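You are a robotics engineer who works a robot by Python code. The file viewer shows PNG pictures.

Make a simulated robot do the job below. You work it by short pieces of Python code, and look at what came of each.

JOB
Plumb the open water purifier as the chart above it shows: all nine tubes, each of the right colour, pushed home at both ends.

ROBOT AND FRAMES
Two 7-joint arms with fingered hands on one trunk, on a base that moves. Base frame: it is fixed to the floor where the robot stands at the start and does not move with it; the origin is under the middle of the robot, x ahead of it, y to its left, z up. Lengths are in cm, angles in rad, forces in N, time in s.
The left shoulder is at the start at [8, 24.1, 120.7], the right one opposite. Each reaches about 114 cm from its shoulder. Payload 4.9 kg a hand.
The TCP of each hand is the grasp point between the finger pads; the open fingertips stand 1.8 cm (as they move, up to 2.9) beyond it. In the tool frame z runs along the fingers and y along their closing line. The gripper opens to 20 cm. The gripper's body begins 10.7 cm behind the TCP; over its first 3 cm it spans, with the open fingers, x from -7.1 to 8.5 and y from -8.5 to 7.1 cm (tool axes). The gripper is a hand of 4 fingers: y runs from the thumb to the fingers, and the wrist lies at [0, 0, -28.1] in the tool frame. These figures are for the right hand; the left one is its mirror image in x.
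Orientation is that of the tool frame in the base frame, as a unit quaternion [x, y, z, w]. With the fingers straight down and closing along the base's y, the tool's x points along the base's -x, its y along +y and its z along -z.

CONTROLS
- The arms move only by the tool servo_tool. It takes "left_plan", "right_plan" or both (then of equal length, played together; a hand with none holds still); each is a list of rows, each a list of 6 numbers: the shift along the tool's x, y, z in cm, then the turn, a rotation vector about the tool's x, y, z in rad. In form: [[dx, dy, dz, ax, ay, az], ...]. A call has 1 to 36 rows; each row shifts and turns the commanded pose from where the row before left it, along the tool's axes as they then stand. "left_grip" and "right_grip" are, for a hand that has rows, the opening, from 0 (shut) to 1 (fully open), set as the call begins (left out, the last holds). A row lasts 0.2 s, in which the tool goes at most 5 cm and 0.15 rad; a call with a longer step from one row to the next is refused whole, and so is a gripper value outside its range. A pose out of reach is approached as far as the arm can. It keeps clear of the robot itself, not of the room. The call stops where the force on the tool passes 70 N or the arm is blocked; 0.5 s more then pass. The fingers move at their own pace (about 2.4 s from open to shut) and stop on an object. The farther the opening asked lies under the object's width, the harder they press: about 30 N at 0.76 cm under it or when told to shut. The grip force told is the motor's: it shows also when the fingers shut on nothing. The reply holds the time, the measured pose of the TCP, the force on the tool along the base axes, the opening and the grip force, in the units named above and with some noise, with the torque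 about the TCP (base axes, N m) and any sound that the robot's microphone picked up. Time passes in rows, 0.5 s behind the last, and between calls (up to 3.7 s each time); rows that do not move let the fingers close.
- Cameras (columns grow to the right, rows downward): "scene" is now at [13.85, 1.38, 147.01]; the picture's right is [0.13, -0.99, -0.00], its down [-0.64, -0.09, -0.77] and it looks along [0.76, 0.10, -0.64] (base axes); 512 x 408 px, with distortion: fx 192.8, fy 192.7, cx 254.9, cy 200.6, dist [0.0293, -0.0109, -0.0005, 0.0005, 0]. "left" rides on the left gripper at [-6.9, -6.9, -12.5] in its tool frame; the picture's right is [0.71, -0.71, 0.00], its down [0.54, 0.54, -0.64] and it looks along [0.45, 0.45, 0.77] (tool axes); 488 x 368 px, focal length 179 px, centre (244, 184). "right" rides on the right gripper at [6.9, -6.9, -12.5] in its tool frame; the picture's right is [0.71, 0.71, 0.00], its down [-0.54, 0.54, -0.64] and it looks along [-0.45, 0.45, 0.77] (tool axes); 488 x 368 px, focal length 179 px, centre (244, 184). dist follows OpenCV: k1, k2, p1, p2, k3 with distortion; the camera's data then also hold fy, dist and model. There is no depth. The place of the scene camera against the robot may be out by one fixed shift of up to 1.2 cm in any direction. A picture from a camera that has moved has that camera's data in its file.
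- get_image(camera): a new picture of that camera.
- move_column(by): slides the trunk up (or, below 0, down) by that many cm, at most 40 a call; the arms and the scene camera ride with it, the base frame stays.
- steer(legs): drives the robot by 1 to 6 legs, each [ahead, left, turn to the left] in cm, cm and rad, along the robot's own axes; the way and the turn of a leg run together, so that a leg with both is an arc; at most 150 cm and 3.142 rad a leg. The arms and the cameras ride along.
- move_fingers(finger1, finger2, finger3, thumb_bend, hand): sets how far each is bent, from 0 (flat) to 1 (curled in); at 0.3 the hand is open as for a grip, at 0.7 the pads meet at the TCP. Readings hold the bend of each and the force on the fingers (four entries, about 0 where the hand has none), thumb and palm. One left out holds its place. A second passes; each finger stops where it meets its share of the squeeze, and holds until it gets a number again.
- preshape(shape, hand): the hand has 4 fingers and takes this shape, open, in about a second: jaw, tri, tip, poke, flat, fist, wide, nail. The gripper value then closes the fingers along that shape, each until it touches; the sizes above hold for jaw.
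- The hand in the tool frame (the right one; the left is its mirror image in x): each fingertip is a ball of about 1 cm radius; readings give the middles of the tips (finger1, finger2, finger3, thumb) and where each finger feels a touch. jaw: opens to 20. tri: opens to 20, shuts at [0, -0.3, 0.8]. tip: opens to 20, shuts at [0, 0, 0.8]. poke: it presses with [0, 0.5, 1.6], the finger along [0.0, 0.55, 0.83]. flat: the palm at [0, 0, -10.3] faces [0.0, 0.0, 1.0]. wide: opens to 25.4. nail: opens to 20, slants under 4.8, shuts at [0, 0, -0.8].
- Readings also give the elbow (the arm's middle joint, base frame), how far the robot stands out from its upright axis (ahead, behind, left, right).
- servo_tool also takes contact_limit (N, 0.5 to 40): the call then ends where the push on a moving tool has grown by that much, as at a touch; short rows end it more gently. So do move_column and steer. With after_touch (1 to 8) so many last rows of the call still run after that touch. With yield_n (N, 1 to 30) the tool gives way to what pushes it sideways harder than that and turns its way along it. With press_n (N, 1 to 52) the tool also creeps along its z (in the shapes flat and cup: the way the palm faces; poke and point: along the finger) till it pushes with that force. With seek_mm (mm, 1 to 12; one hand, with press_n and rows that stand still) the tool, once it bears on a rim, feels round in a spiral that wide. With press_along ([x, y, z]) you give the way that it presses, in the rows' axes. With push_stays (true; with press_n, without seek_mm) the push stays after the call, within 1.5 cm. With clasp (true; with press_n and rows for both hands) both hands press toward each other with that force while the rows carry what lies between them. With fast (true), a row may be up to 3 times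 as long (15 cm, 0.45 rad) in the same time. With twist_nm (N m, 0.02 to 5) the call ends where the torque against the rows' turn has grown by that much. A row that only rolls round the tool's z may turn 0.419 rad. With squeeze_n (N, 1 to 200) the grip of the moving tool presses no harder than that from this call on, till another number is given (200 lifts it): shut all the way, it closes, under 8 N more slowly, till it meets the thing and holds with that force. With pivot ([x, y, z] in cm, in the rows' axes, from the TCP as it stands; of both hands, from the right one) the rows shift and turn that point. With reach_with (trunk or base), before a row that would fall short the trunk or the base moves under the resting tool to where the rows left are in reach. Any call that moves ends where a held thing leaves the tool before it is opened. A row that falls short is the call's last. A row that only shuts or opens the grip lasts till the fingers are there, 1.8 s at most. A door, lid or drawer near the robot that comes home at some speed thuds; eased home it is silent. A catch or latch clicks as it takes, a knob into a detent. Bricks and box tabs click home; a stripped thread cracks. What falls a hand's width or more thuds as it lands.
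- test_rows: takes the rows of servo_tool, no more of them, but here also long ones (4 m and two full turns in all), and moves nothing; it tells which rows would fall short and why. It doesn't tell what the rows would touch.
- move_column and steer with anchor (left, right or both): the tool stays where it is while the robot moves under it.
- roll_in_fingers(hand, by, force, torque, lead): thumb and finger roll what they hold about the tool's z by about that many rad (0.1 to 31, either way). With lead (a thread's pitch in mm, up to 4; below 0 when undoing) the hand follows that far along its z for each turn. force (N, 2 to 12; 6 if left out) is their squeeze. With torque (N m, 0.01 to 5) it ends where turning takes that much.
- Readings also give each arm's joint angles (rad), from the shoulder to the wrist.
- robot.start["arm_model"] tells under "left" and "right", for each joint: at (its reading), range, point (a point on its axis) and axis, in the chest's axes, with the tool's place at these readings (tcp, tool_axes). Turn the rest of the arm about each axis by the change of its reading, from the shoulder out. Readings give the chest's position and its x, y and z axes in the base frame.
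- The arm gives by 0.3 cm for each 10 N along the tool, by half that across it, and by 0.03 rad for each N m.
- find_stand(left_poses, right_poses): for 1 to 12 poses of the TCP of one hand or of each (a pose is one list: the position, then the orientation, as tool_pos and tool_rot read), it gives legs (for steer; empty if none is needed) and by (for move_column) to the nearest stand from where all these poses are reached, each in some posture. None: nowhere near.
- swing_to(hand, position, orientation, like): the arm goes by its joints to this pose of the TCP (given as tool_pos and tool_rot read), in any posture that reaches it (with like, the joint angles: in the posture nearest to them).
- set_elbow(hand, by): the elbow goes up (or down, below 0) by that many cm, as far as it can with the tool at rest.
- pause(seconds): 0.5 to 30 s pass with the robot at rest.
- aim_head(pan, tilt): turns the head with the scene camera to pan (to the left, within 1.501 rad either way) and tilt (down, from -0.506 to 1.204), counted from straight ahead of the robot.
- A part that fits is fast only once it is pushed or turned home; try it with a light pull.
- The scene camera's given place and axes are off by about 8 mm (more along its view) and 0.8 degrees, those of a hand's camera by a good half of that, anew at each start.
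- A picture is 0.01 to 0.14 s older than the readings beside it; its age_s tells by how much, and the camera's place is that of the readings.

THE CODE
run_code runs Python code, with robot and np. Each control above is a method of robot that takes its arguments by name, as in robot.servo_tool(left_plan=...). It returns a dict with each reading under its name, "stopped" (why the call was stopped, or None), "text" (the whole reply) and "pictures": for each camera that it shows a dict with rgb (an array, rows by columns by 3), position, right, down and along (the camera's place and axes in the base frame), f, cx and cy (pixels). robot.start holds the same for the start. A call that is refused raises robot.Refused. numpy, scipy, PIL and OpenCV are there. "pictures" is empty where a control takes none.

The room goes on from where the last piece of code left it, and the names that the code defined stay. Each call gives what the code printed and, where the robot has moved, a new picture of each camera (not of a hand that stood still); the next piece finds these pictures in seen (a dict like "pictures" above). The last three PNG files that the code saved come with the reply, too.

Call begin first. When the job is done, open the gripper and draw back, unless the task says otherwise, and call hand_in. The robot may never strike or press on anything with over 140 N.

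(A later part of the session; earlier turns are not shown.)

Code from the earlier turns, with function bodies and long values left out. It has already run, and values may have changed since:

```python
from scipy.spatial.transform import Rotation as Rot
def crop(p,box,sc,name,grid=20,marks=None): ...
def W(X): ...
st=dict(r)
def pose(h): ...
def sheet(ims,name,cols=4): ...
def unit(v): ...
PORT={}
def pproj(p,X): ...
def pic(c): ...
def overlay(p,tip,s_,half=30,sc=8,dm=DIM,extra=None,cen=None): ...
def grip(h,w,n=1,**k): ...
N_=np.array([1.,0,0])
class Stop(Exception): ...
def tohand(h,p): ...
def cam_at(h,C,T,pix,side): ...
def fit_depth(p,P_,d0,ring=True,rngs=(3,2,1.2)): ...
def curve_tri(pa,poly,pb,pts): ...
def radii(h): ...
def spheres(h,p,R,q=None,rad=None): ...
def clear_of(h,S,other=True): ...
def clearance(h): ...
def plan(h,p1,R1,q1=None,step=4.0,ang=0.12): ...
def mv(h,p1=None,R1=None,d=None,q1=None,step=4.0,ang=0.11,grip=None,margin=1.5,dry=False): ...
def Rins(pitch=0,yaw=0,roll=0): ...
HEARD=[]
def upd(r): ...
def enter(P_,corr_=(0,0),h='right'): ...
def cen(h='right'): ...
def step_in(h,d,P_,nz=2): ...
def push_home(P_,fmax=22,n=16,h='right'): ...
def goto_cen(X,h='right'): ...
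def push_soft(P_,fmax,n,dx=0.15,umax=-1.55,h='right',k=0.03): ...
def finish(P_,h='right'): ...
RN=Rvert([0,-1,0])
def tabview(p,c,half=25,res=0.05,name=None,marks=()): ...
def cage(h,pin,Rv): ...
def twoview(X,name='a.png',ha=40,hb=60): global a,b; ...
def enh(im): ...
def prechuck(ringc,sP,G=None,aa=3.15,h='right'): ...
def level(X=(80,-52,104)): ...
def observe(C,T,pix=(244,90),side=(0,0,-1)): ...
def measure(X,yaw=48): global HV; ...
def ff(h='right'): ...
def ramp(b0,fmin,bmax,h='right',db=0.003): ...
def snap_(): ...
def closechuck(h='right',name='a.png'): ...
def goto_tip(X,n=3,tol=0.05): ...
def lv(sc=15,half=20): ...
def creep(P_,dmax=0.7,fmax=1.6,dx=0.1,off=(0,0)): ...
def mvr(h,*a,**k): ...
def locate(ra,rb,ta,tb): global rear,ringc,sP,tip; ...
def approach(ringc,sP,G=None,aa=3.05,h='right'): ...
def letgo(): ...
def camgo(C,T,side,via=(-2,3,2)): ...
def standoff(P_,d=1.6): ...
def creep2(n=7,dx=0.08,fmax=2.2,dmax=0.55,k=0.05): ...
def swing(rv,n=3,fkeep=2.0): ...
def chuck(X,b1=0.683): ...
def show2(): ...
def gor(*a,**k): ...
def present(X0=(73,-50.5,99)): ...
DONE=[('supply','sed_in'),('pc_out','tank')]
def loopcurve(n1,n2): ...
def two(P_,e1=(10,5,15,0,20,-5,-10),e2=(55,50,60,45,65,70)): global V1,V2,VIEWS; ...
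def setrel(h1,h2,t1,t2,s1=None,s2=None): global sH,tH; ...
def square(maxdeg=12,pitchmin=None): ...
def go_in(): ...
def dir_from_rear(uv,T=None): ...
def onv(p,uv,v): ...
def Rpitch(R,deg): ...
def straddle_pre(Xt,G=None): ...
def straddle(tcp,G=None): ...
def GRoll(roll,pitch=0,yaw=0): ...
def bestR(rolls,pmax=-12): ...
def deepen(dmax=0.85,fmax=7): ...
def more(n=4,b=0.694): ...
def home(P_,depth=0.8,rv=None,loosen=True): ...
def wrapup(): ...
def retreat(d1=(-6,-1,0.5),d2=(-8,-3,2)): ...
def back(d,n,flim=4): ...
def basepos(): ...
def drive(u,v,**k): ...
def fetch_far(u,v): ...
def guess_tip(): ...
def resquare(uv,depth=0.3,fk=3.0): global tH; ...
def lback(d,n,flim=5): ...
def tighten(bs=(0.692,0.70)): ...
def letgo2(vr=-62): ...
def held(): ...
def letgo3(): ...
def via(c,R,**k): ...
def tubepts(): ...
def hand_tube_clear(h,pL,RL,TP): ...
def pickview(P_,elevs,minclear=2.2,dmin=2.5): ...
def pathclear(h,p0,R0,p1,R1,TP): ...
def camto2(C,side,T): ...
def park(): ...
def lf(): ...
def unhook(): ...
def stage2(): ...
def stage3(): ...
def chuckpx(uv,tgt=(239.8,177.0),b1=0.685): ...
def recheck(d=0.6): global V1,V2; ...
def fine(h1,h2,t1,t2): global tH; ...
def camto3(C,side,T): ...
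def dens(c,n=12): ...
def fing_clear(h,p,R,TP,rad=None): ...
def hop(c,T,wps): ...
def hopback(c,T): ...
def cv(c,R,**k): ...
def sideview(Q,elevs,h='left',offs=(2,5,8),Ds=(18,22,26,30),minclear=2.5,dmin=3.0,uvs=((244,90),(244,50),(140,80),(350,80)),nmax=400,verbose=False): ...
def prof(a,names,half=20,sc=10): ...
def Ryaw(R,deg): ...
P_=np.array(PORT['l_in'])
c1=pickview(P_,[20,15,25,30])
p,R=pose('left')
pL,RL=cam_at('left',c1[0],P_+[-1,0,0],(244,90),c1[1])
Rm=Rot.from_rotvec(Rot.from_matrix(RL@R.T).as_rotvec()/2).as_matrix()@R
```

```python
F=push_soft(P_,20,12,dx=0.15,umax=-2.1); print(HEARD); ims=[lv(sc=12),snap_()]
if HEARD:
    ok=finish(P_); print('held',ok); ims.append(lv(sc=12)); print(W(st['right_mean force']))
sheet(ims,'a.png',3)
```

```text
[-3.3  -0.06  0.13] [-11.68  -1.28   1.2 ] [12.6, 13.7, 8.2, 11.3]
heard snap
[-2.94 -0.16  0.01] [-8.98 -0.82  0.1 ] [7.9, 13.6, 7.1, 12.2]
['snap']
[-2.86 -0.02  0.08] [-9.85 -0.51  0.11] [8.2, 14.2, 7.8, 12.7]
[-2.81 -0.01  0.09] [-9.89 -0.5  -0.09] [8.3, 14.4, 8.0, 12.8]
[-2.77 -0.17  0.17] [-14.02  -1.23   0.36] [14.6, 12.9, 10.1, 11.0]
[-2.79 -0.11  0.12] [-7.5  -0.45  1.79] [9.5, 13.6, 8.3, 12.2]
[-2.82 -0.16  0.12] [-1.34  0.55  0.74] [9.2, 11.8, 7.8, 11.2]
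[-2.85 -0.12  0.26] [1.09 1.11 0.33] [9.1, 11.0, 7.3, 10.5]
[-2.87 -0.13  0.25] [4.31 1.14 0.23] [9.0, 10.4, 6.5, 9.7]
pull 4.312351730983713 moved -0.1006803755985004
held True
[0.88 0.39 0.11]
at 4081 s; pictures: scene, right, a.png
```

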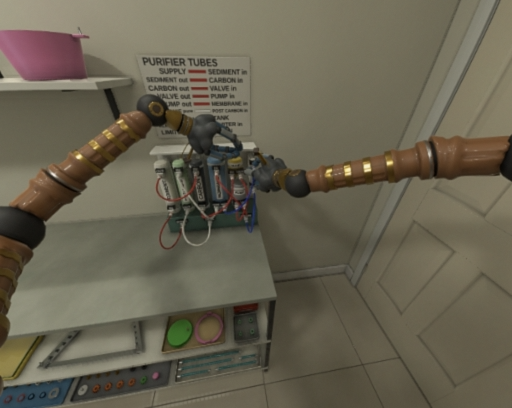

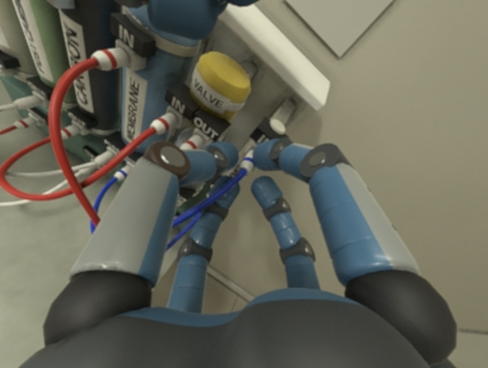

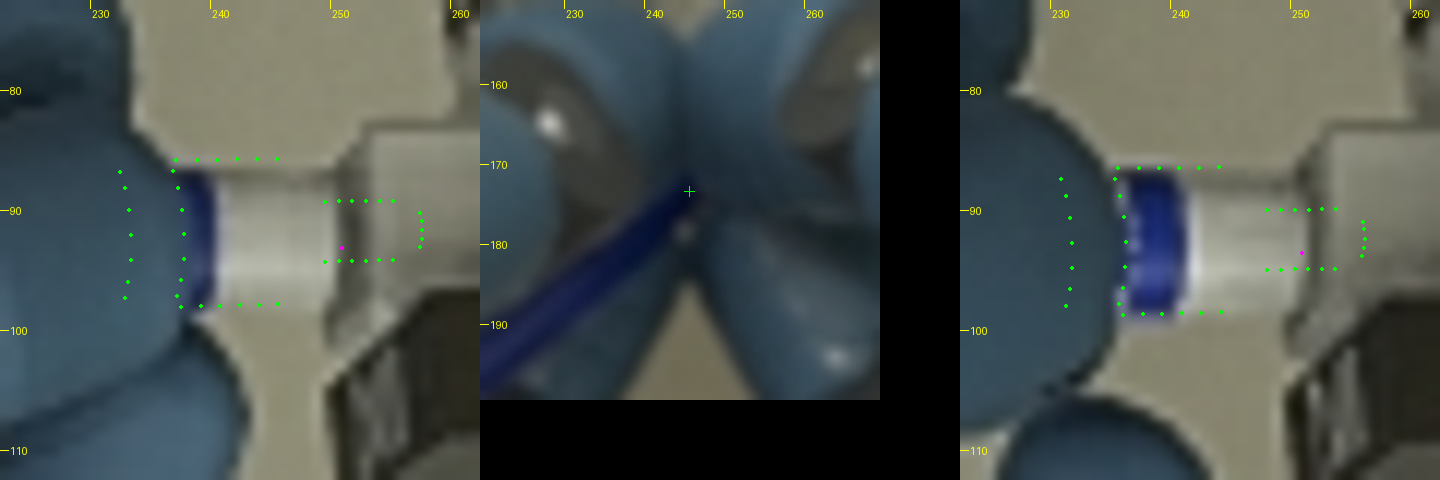

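```python
DONE.append(('m_waste','l_in'))
grip('right',4.0,3)
back([-1.6,-0.2,0.2],4,flim=2.5); back([-1.5,-4,2],5,flim=2.5); i1=crop(pic('right'),(0,0,488,368),1.2,None,grid=80)
back([-6,-5,1],5,flim=2.5); print(pose('right')[0])
upd(robot.pause(seconds=1)); a=pic('left'); print(fit_depth(a,P_,1.4)); sheet([i1,overlay(a,P_+[1.4,0,0],N_,extra=[P_],cen=P_+[-1.3,0,0],half=22,sc=10)],'a.png',2)
```

```text
[ 84.67 -90.22 117.19]
(np.float64(17.728320010872775), np.float64(1.4000000000000006))
at 4102 s; pictures: scene, right, a.png
```

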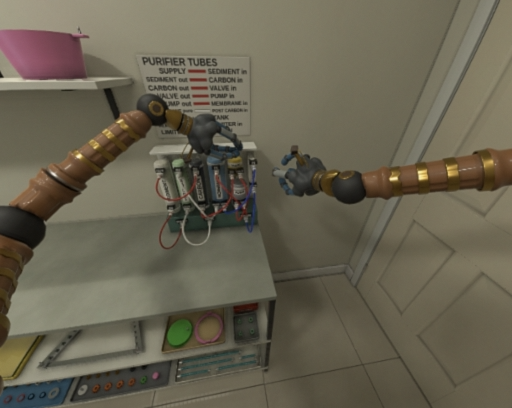

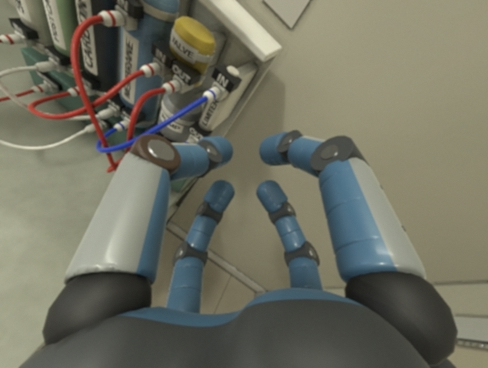

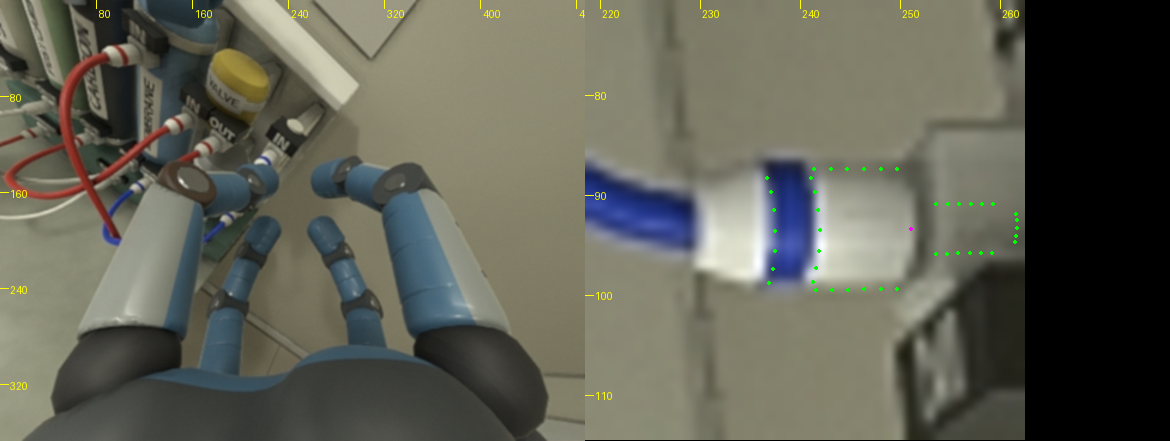

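```python
p,R=pose('right'); mvr('right',[76,-104,108],GRoll(0,20,15),step=3)
print({k:tuple(np.round(v,1)) for k,v in PORT.items()})
p,R=pose('left'); mvr('left',[88,-70,128],R,step=2)
def survey(C,T,h='left',sas=(180,135,225,90,270),uvs=((244,70),(244,100),(170,80),(320,80))):
    TP=tubepts(); C=np.array(C,float); R0=pose(h)[1]; out=[]
    for sa in sas:
        for uv in uvs:
            s=np.radians(sa); side=np.array([np.cos(s),np.sin(s),0])*-1
            pL,RL=cam_at(h,C,np.array(T,float),uv,side); cl=clear_of(h,spheres(h,pL,RL))
            d=hand_tube_clear(h,pL,RL,TP)
            if min(cl.values())<2.5 or d<2.5: continue
            out.append((np.linalg.norm(Rot.from_matrix(RL@R0.T).as_rotvec()),sa,uv,pL,RL,d))
    out.sort(key=lambda x:x[0]); print(len(out))
    for o in out:
        p,R=pose(h)
        if pathclear(h,p,R,o[3],o[4],TP)<2: continue
        try: mv(h,o[3],o[4],step=2.5)
        except Stop as e:
            if 'refused' in str(e) or 'no IK' in str(e): continue
            raise
        print(o[1:4],o[4][:,2],o[5]); upd(robot.pause(seconds=0.7)); return pic(h)
    raise Stop('none')
s1=survey([96.3,-70,132],[96.5,-70,100])
sheet(prof(s1,['l_in','l_out','v_out','v_in','m_in','p_out','p_in','m_waste','m_pure','drain','tank','c_out']),'a.png',4)
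```

```text
{'sed_out': (np.float64(97.7), np.float64(-42.5), np.float64(112.6)), 'pc_in': (np.float64(97.8), np.float64(-49.5), np.float64(112.6)), 'c_in': (np.float64(97.8), np.float64(-56.3), np.float64(112.6)), 'm_in': (np.float64(97.8), np.float64(-64.7), np.float64(112.6)), 'v_in': (np.float64(97.8), np.float64(-71.1), np.float64(110.2)), 'v_out': (np.float64(97.8), np.float64(-74.7), np.float64(110.2)), 'l_in': (np.float64(97.8), np.float64(-80.5), np.float64(113.8)), 'l_out': (np.float64(97.8), np.float64(-80.5), np.float64(102.6)), 'sed_in': (np.float64(97.8), np.float64(-42.5), np.float64(94.0)), 'pc_out': (np.float64(97.8), np.float64(-49.5), np.float64(94.0)), 'c_out': (np.float64(97.8), np.float64(-56.3), np.float64(94.0)), 'm_pure': (np.float64(97.8), np.float64(-62.8), np.float64(94.0)), 'm_waste': (np.float64(97.8), np.float64(-66.6), np.float64(94.0)), 'p_in': (np.float64(97.8), np.float64(-72.3), np.float64(94.0)), 'p_out': (np.float64(97.8), np.float64(-76.1), np.float64(94.0)), 'supply': (np.float64(97.8), np.float64(-45.7), np.float64(85.8)), 'tank': (np.float64(97.8), np.float64(-58.7), np.float64(85.8)), 'drain': (np.float64(97.8), np.float64(-76.7), np.float64(85.9))}
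9
(225, (244, 70), array([ 90.71, -75.68, 118.29])) [ 0.1   0.09 -0.99] 3.639638235316214
at 4110 s; pictures: scene, right, left, a.png
```

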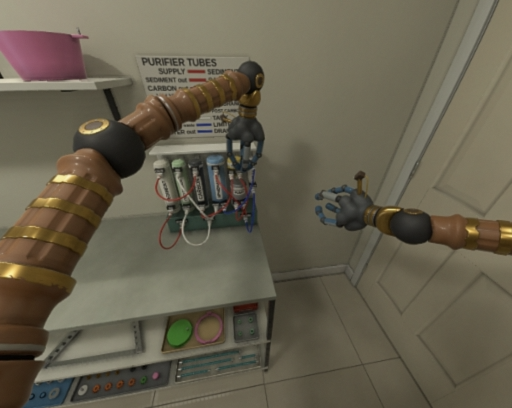

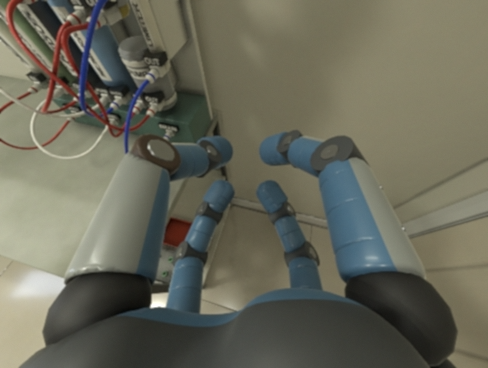

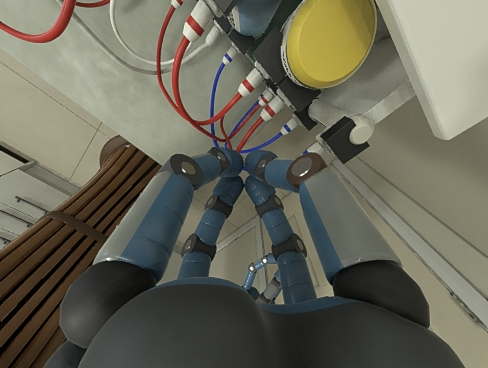

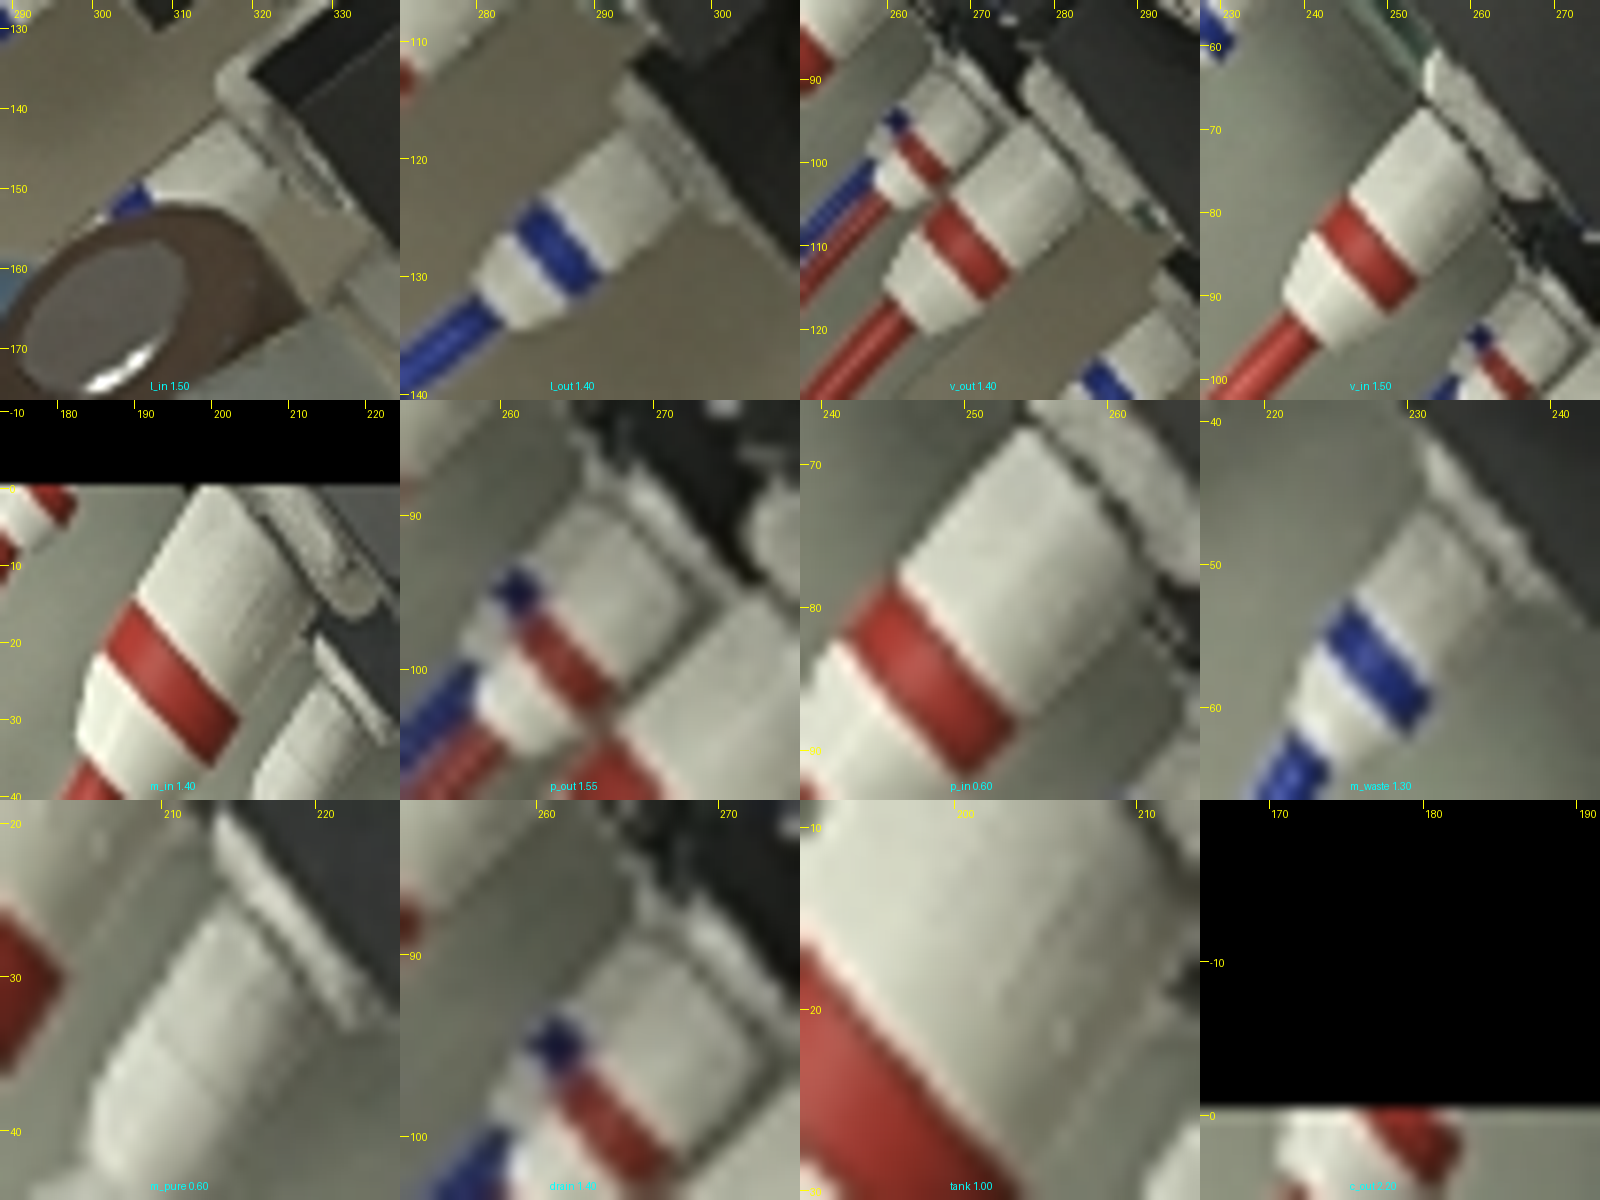

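```python
p,R=pose('left')
mvr('left',p+[0,0,2],R); mvr('left',p+[0,17,2],R,step=2.5); upd(robot.pause(seconds=0.7)); s2=pic('left'); print(s2['position'])
sheet(prof(s2,['pc_in','c_in','m_in','c_out','pc_out','tank','p_in','m_pure']),'a.png',4)
```

```text
[ 96.82 -52.79 134.01]
at 4114 s; pictures: scene, left, a.png
```

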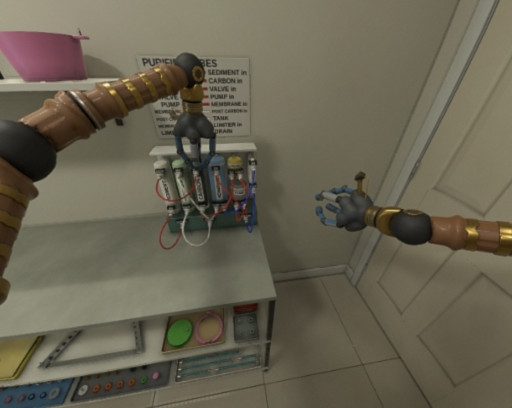

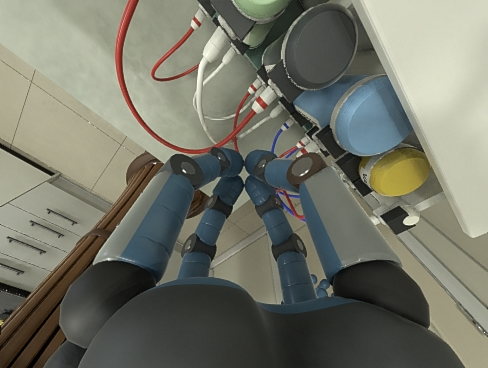

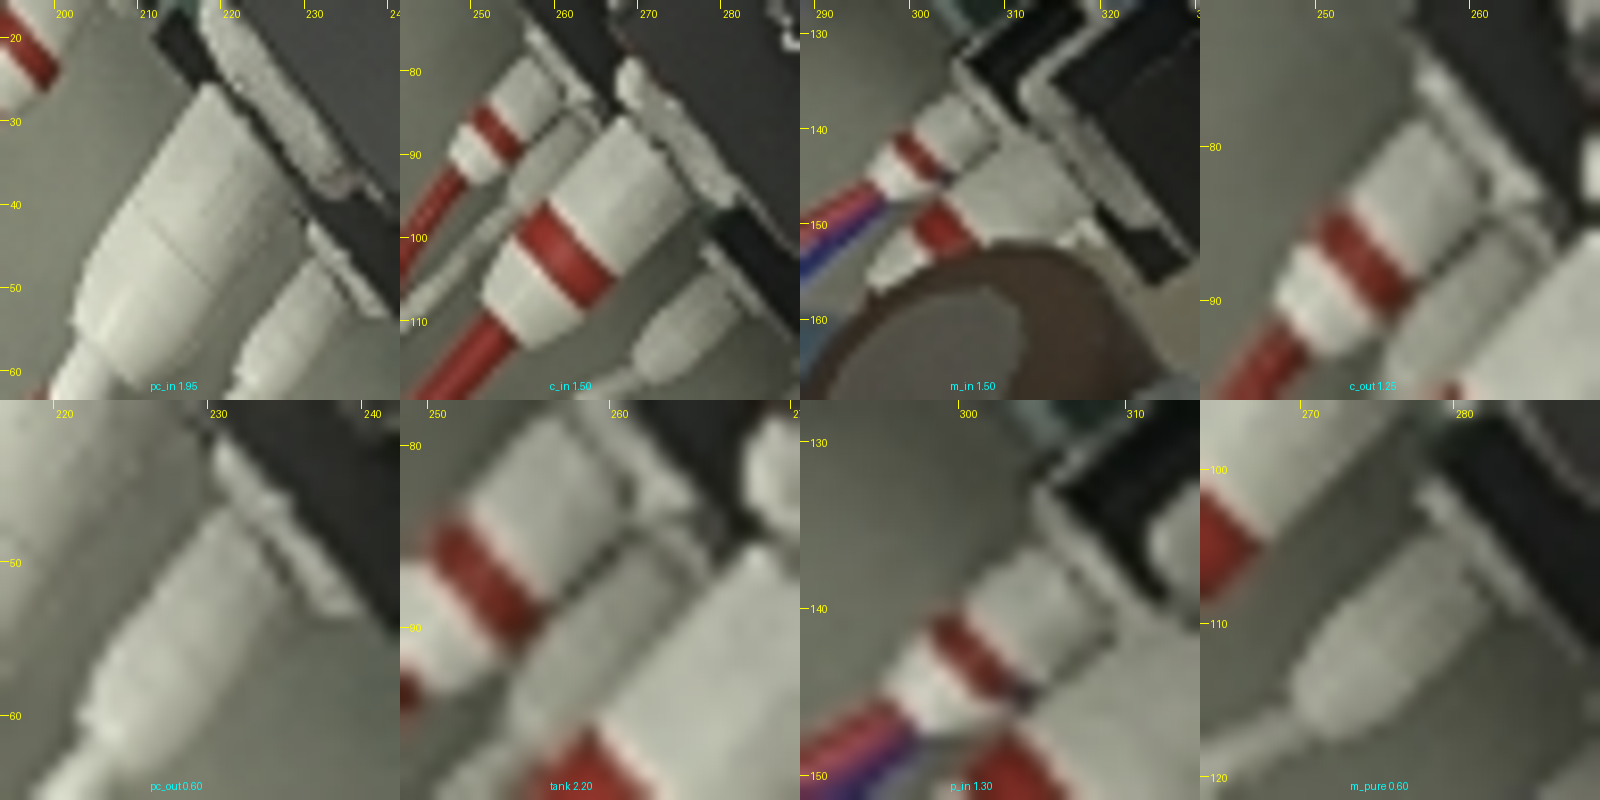

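```python
p,R=pose('left'); S=[s2]
for dv in (6.8,13.8):
    try: mvr('left',p+[0,dv,0],R,step=2); upd(robot.pause(seconds=0.7)); S.append(pic('left')); print(S[-1]['position'])
    except Stop as e: print(e)
ims=[]
for s_,n in zip(S,('c_in','pc_in','sed_out')):
    c=pproj(s_,np.array(PORT[n])+[-1.2,0,0]).astype(int); ims.append(crop(s_,(c[0]-18,c[1]-18,c[0]+18,c[1]+18),14,None,grid=10))
for s_,n in zip(S,('c_out','pc_out','sed_in')):
    c=pproj(s_,np.array(PORT[n])+[-1.2,0,0]).astype(int); ims.append(crop(s_,(c[0]-12,c[1]-12,c[0]+12,c[1]+12),21,None,grid=10))
sheet(ims,'a.png',3)
sheet(prof(S[1],['supply','tank','sed_in'])+prof(S[-1],['supply','tank','c_out']),'b.png',3)
```

```text
[ 96.78 -46.14 133.95]
[ 96.6  -38.85 134.  ]
at 4118 s; pictures: scene, left, a.png, b.png
```

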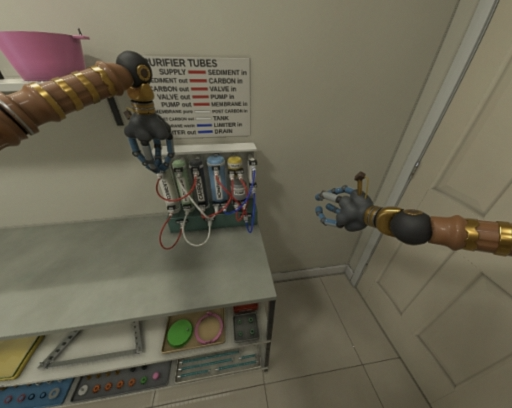

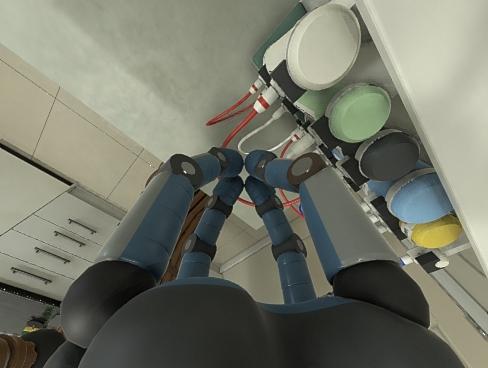

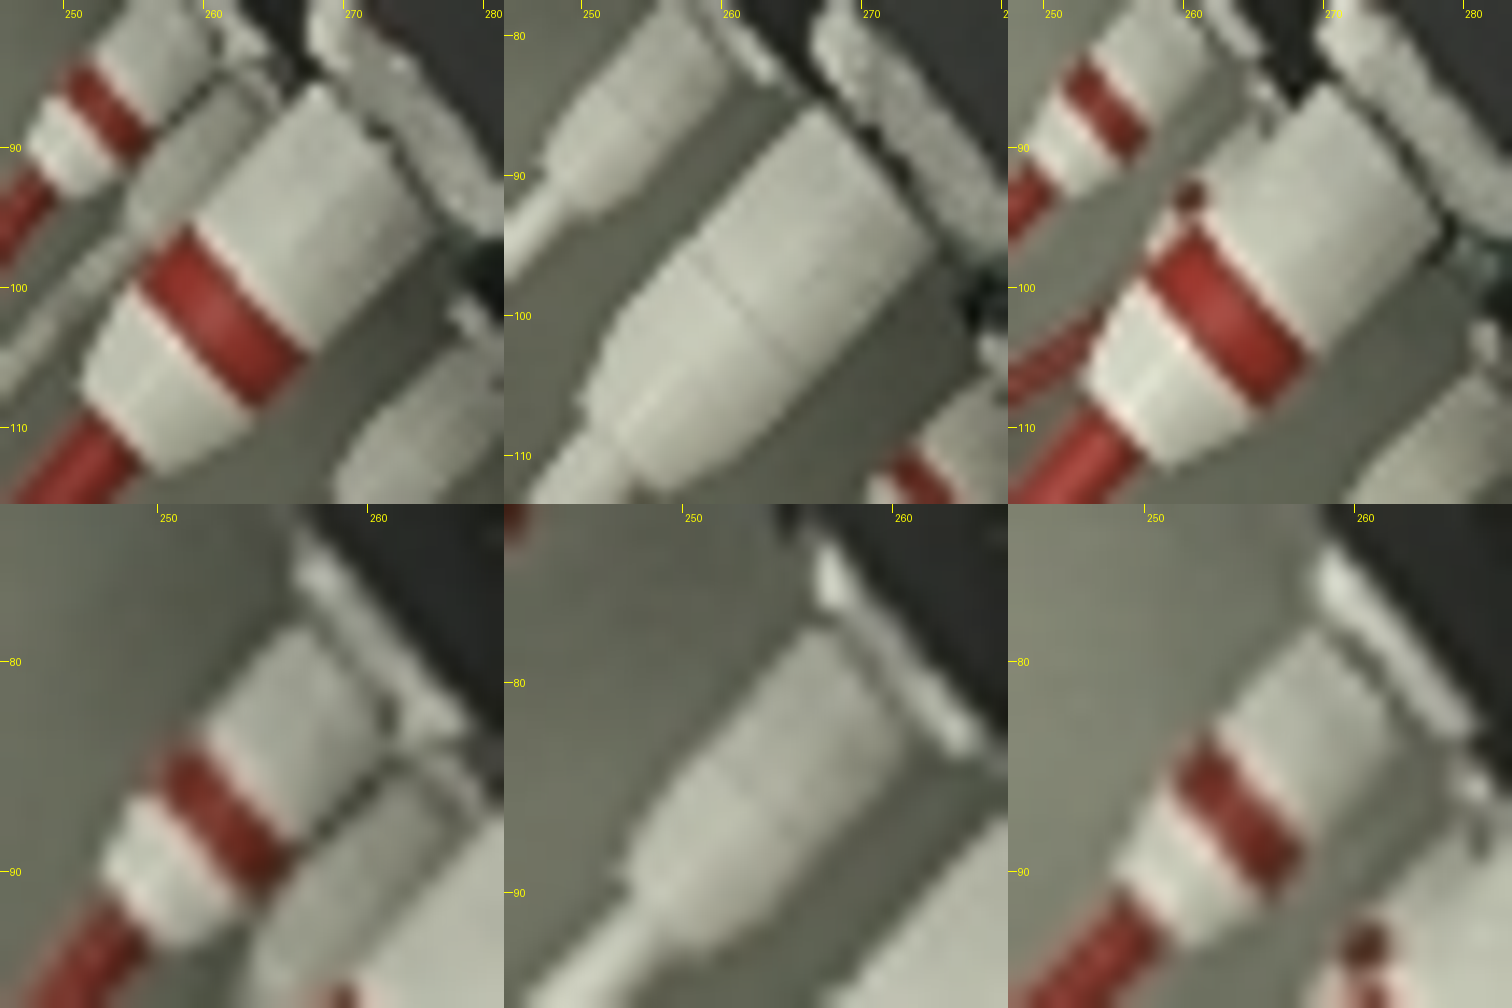

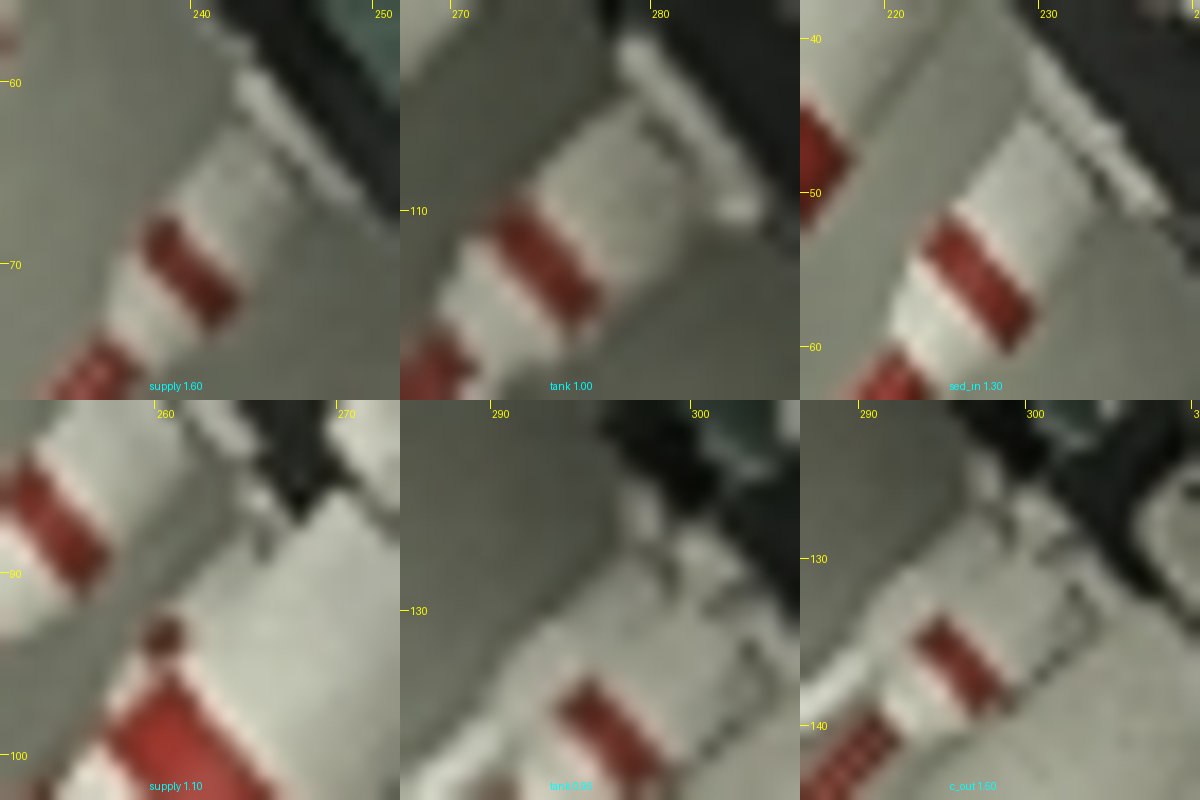

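```python
import cv2
from PIL import Image, ImageDraw
def rect(p,n,sc=80):
    Q=np.array(PORT[n]); C=np.array(p['position']); d=unit(Q-C); e=unit(np.cross(d,[1,0,0]))
    us=np.arange(-3.3,1.0,1/sc); ws=np.arange(-1.3,1.3,1/sc)
    G=Q+us[None,:,None]*np.array([1,0,0])+ws[:,None,None]*e
    uv=np.array(pproj(p,G.reshape(-1,3))).reshape(len(ws),len(us),2).astype(np.float32)
    im=cv2.remap(np.array(p['rgb']),uv[...,0]-0.5,uv[...,1]-0.5,cv2.INTER_CUBIC)
    I=Image.fromarray(im); ImageDraw.Draw(I).text((5,5),n,fill=(0,255,255))
    g=im.astype(float).mean(2)[np.abs(ws)<0.55].mean(0)
    return I,us,g
L=[(S[0],'c_in'),(S[1],'pc_in'),(S[2],'sed_out'),(s1,'v_in'),(s1,'v_out'),(s1,'m_in'),(S[0],'c_out'),(S[1],'pc_out'),(S[2],'sed_in'),(S[1],'supply'),(S[0],'tank'),(s1,'m_waste'),(s1,'m_pure'),(s1,'p_out'),(S[0],'p_in'),(s1,'l_in')]
ims=[]
for p_,n in L:
    I,us,g=rect(p_,n); ims.append(I)
sheet(ims,'a.png',4)
```

```text
at 4118 s; pictures: a.png
```

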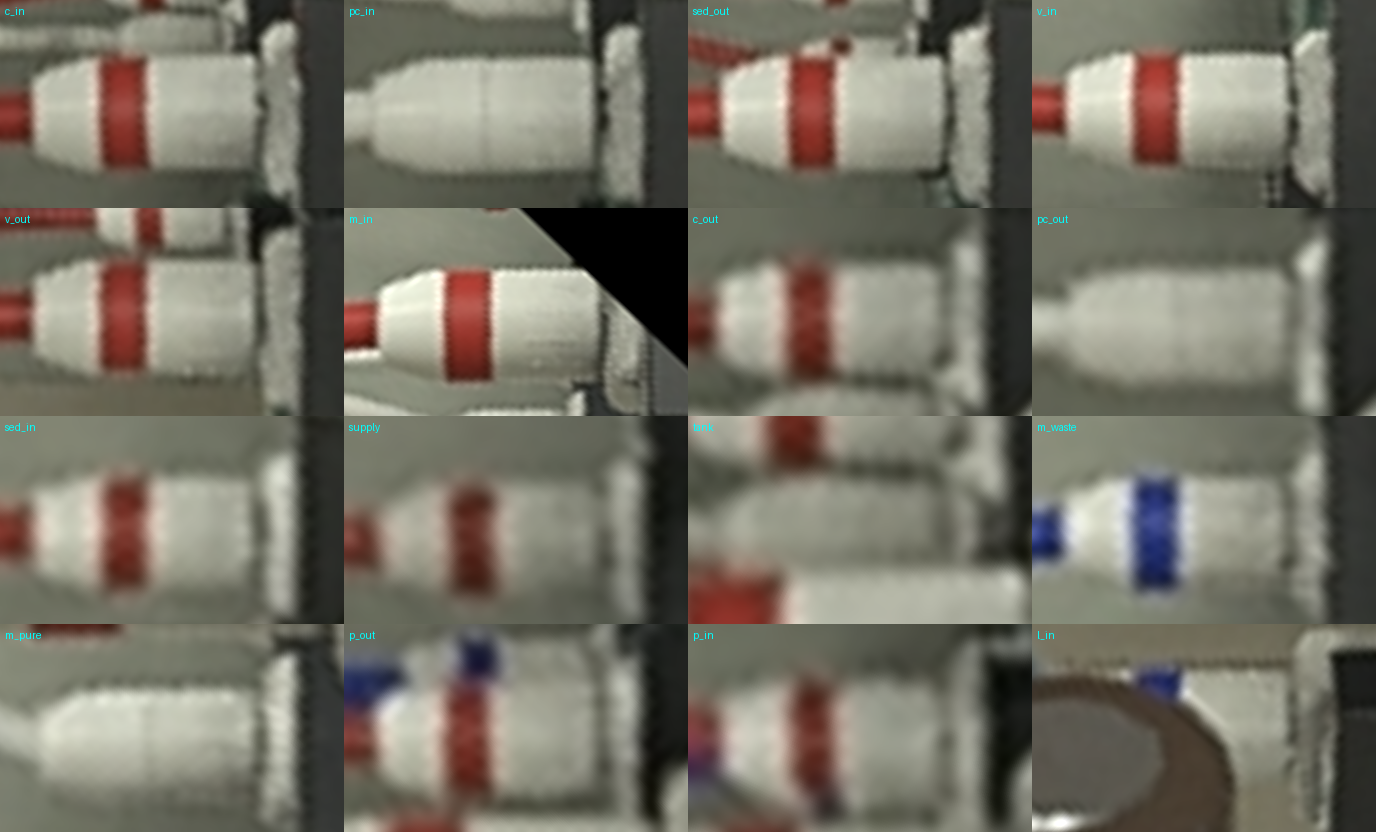

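```python
p,R=pose('left'); mvr('left',p+[-6,-6,0],R,step=2); mvr('left',[76,-55,122],RN,step=2.5)
ok=False
for sa in (0,30,-30,60,-60,90):
    s=np.radians(sa); pL,RL=cam_at('left',np.array([60,-60,108.]),np.array([97,-61,102.]),(244,85),np.array([0,np.sin(s),np.cos(s)]))
    try:
        if pathclear('left',*pose('left'),pL,RL,tubepts())<3: continue
        mv('left',pL,RL,step=3); ok=True; print(sa,pL); break
    except Stop as e: print(sa,e)
upd(robot.pause(seconds=0.7)); a=pic('left'); ps=pic('scene')
crop(a,(100,0,390,170),5,'a.png',grid=400); crop(ps,(130,50,270,145),8,'b.png',grid=400)
```

```text
0 [ 72.81 -60.35  98.66]
at 4132 s; pictures: scene, left, a.png, b.png
```

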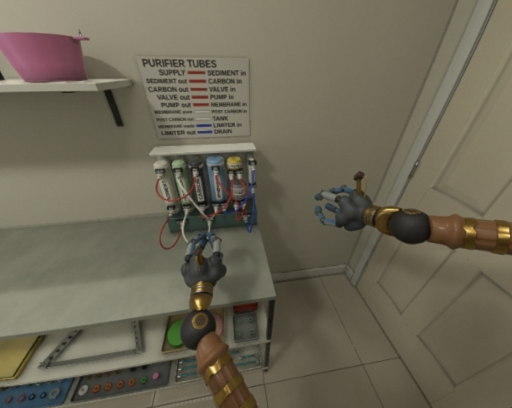

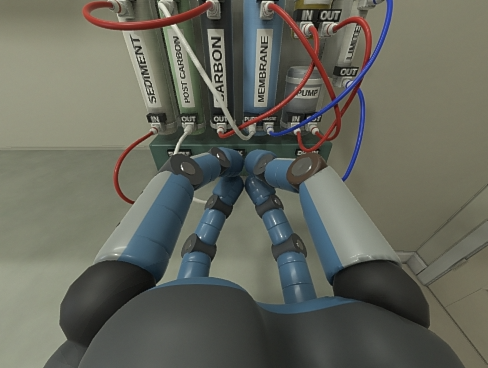

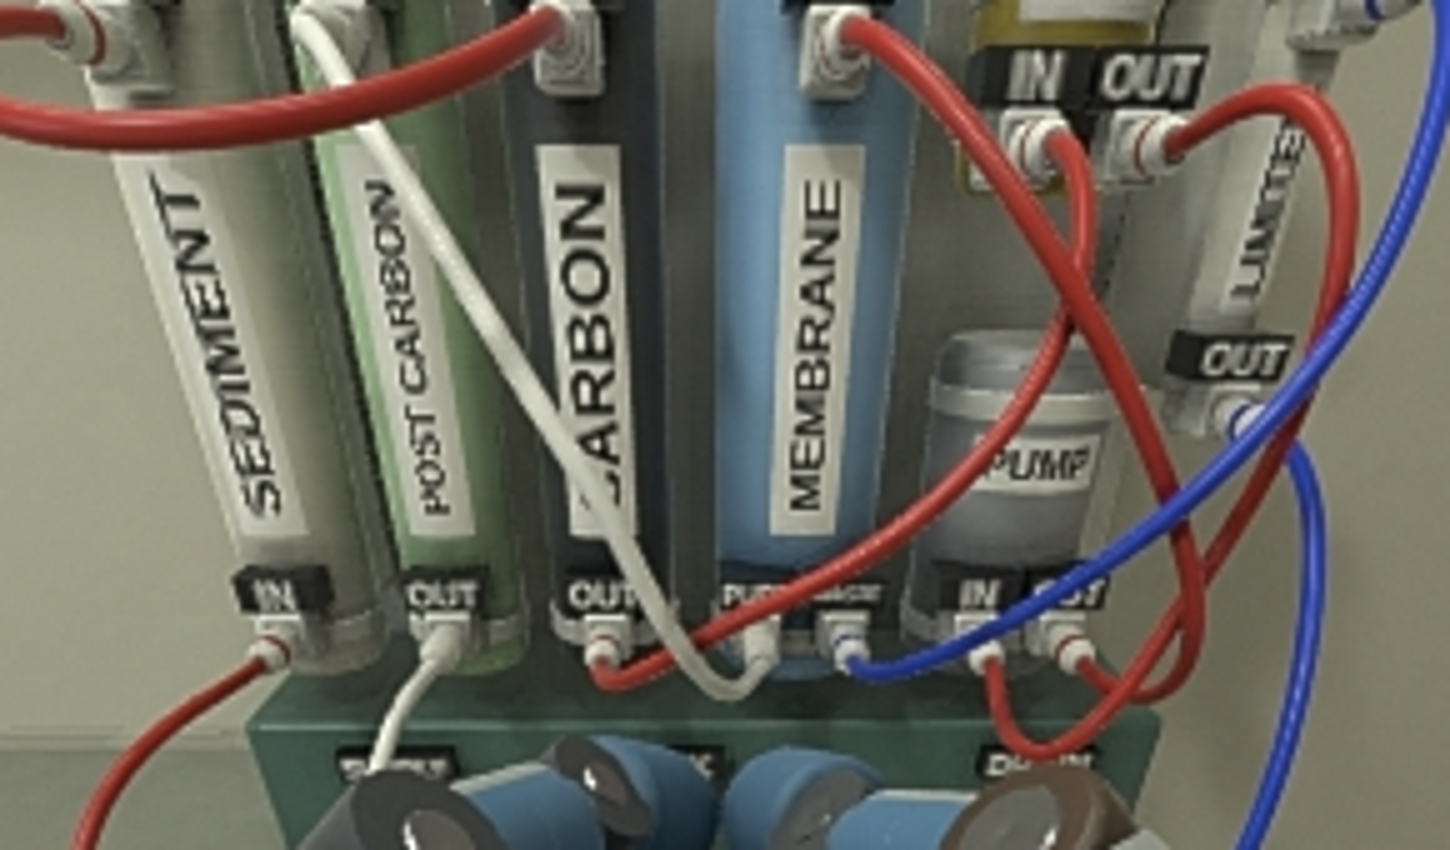

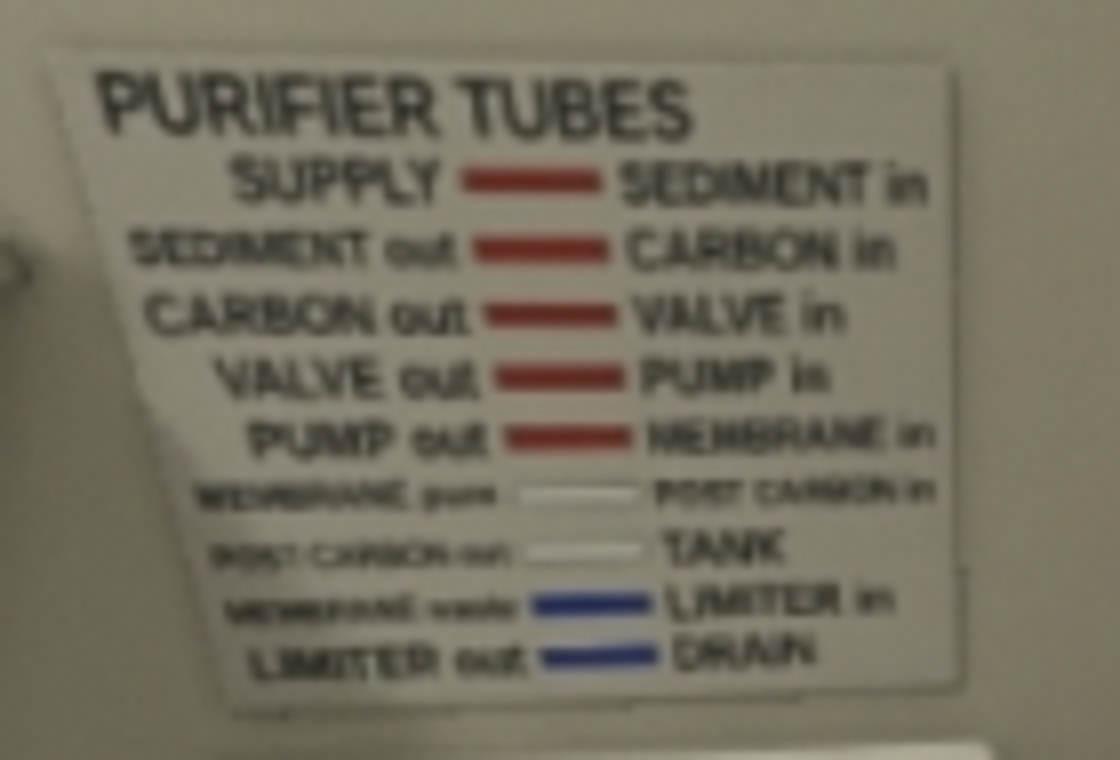

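```python
p,R=pose('left')
for tgt in ([64,-40,104],[66,-45,104],[68,-50,104]):
    try: mvr('left',tgt,R,step=3); break
    except Stop as e: print(e)
p,R=pose('right')
try: mvr('right',[70,-108,106],R,step=3)
except Stop as e: print(e)
HEARD.clear()
upd(robot.servo_tool(left_plan=[[0]*6]*12,right_plan=[[0]*6]*12,left_grip=1.0,right_grip=1.0))
r=upd(robot.pause(seconds=10)); print(pose('left')[0],pose('right')[0],st['left_grip_width'],st['right_grip_width'],W(st['left_mean force']),W(st['right_mean force']),HEARD)
ps=pic('scene'); crop(ps,(140,140,280,260),8,'a.png',grid=400)
a=pic('left'); b=pic('right'); Image.fromarray(np.array(a['rgb'])).resize((1220,920),Image.LANCZOS).save('b.png')
```

```text
no IK in this posture
no IK in this posture
no IK in this posture
[ 72.72 -60.42  98.62] [  70.35 -107.69  106.2 ] 19.98 19.99 [-0.08  0.04 -0.03] [0.05 0.09 0.04] []
at 4148 s; pictures: scene, right, left, a.png, b.png
```

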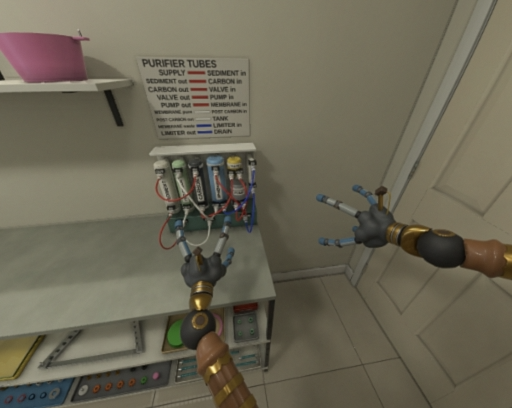

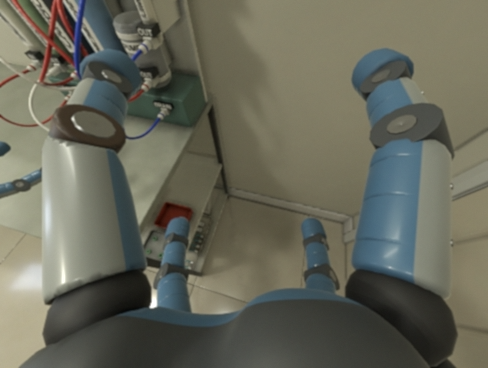

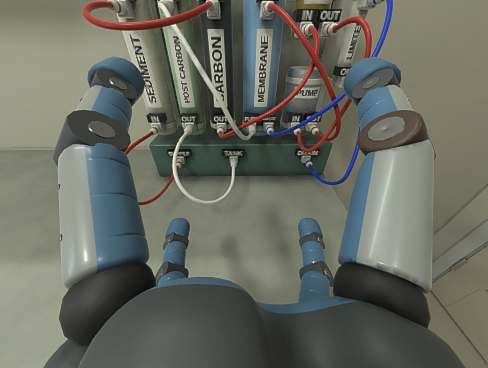

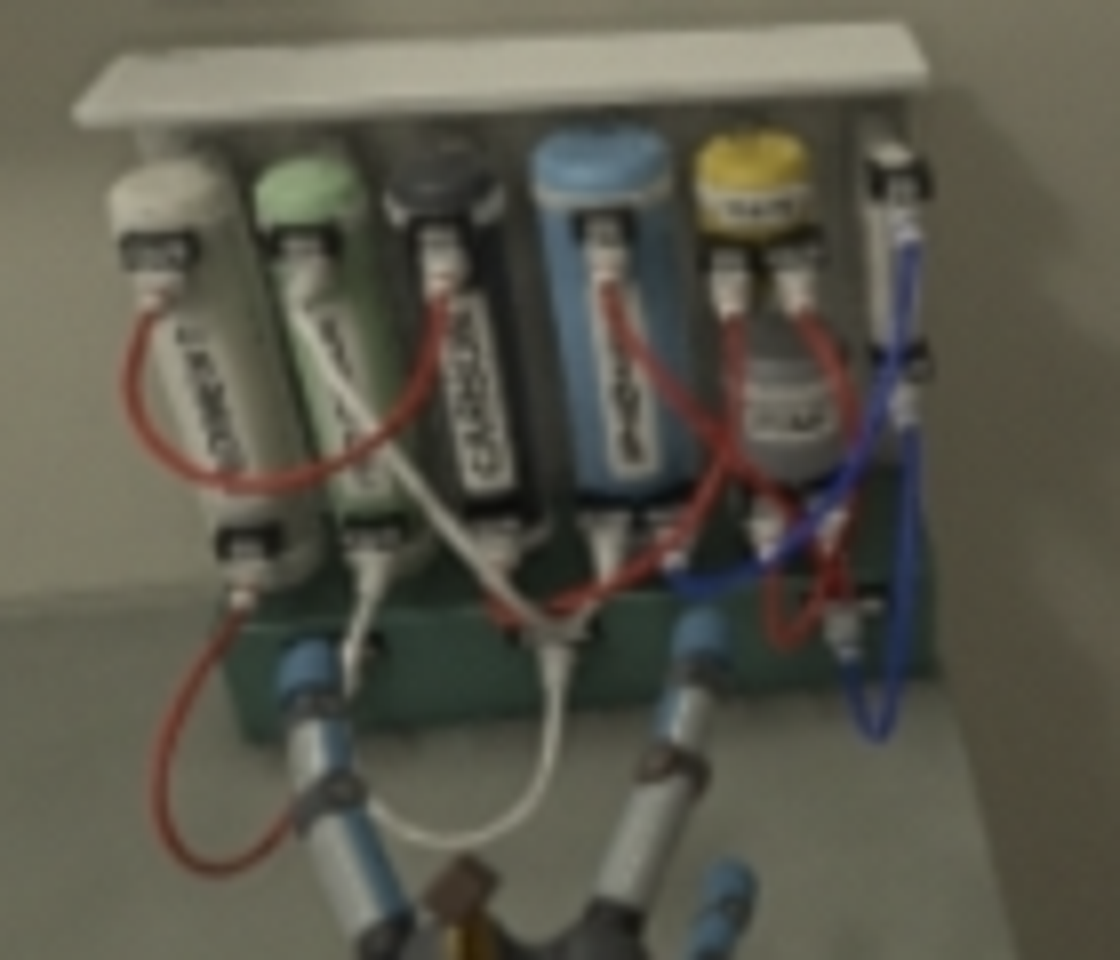

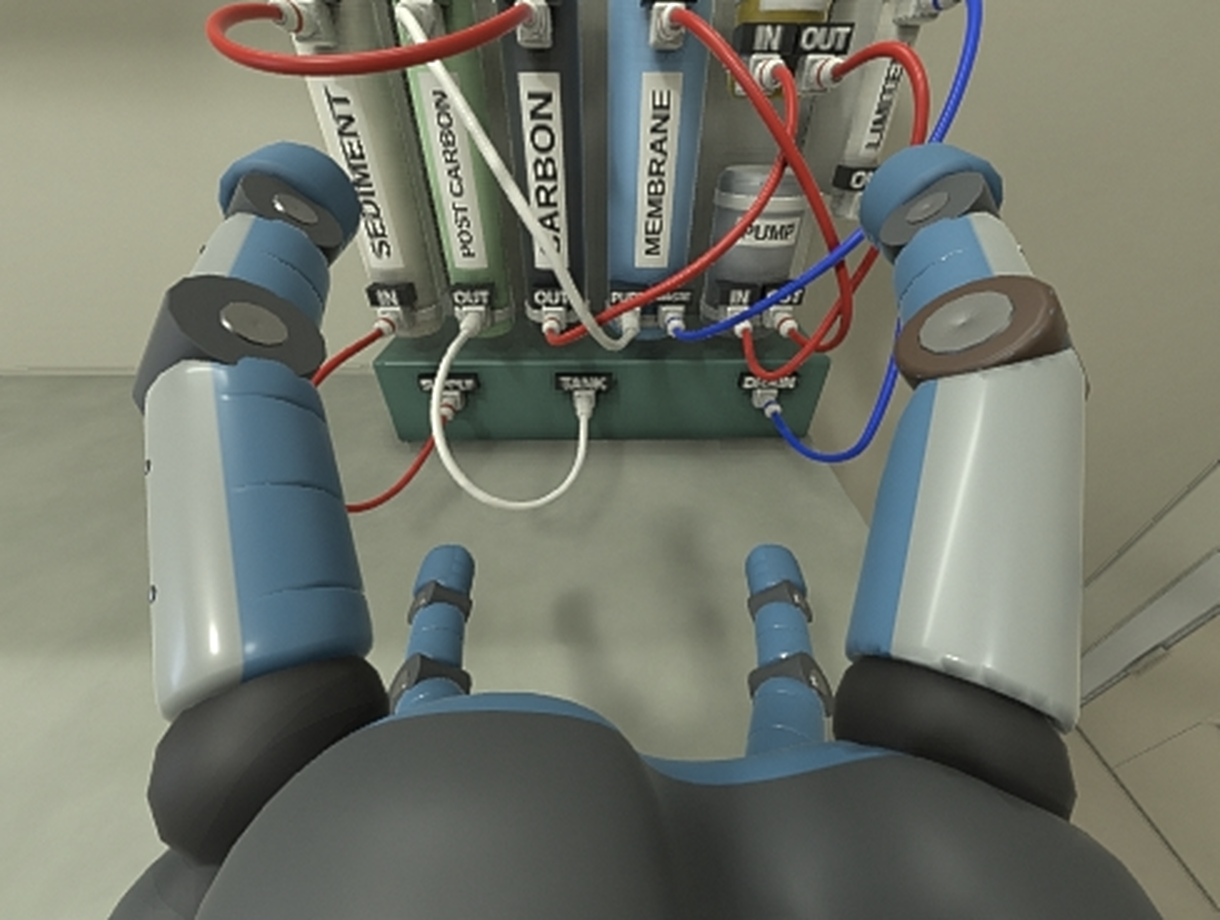

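```python
r=upd(robot.steer(legs=[[-15,0,0]])); print(r['stopped'])
upd(robot.pause(seconds=2)); print(pose('left')[0],pose('right')[0],W(st['left_mean force']),W(st['right_mean force']),HEARD)
a=pic('left'); crop(a,(130,0,370,170),6,'a.png',grid=400)
```

```text
None
[ 58.16 -58.6   98.62] [  55.66 -105.67  106.19] [ 0.14 -0.01 -0.07] [-0.22  0.24 -0.01] []
at 4152 s; pictures: scene, right, left, a.png
```

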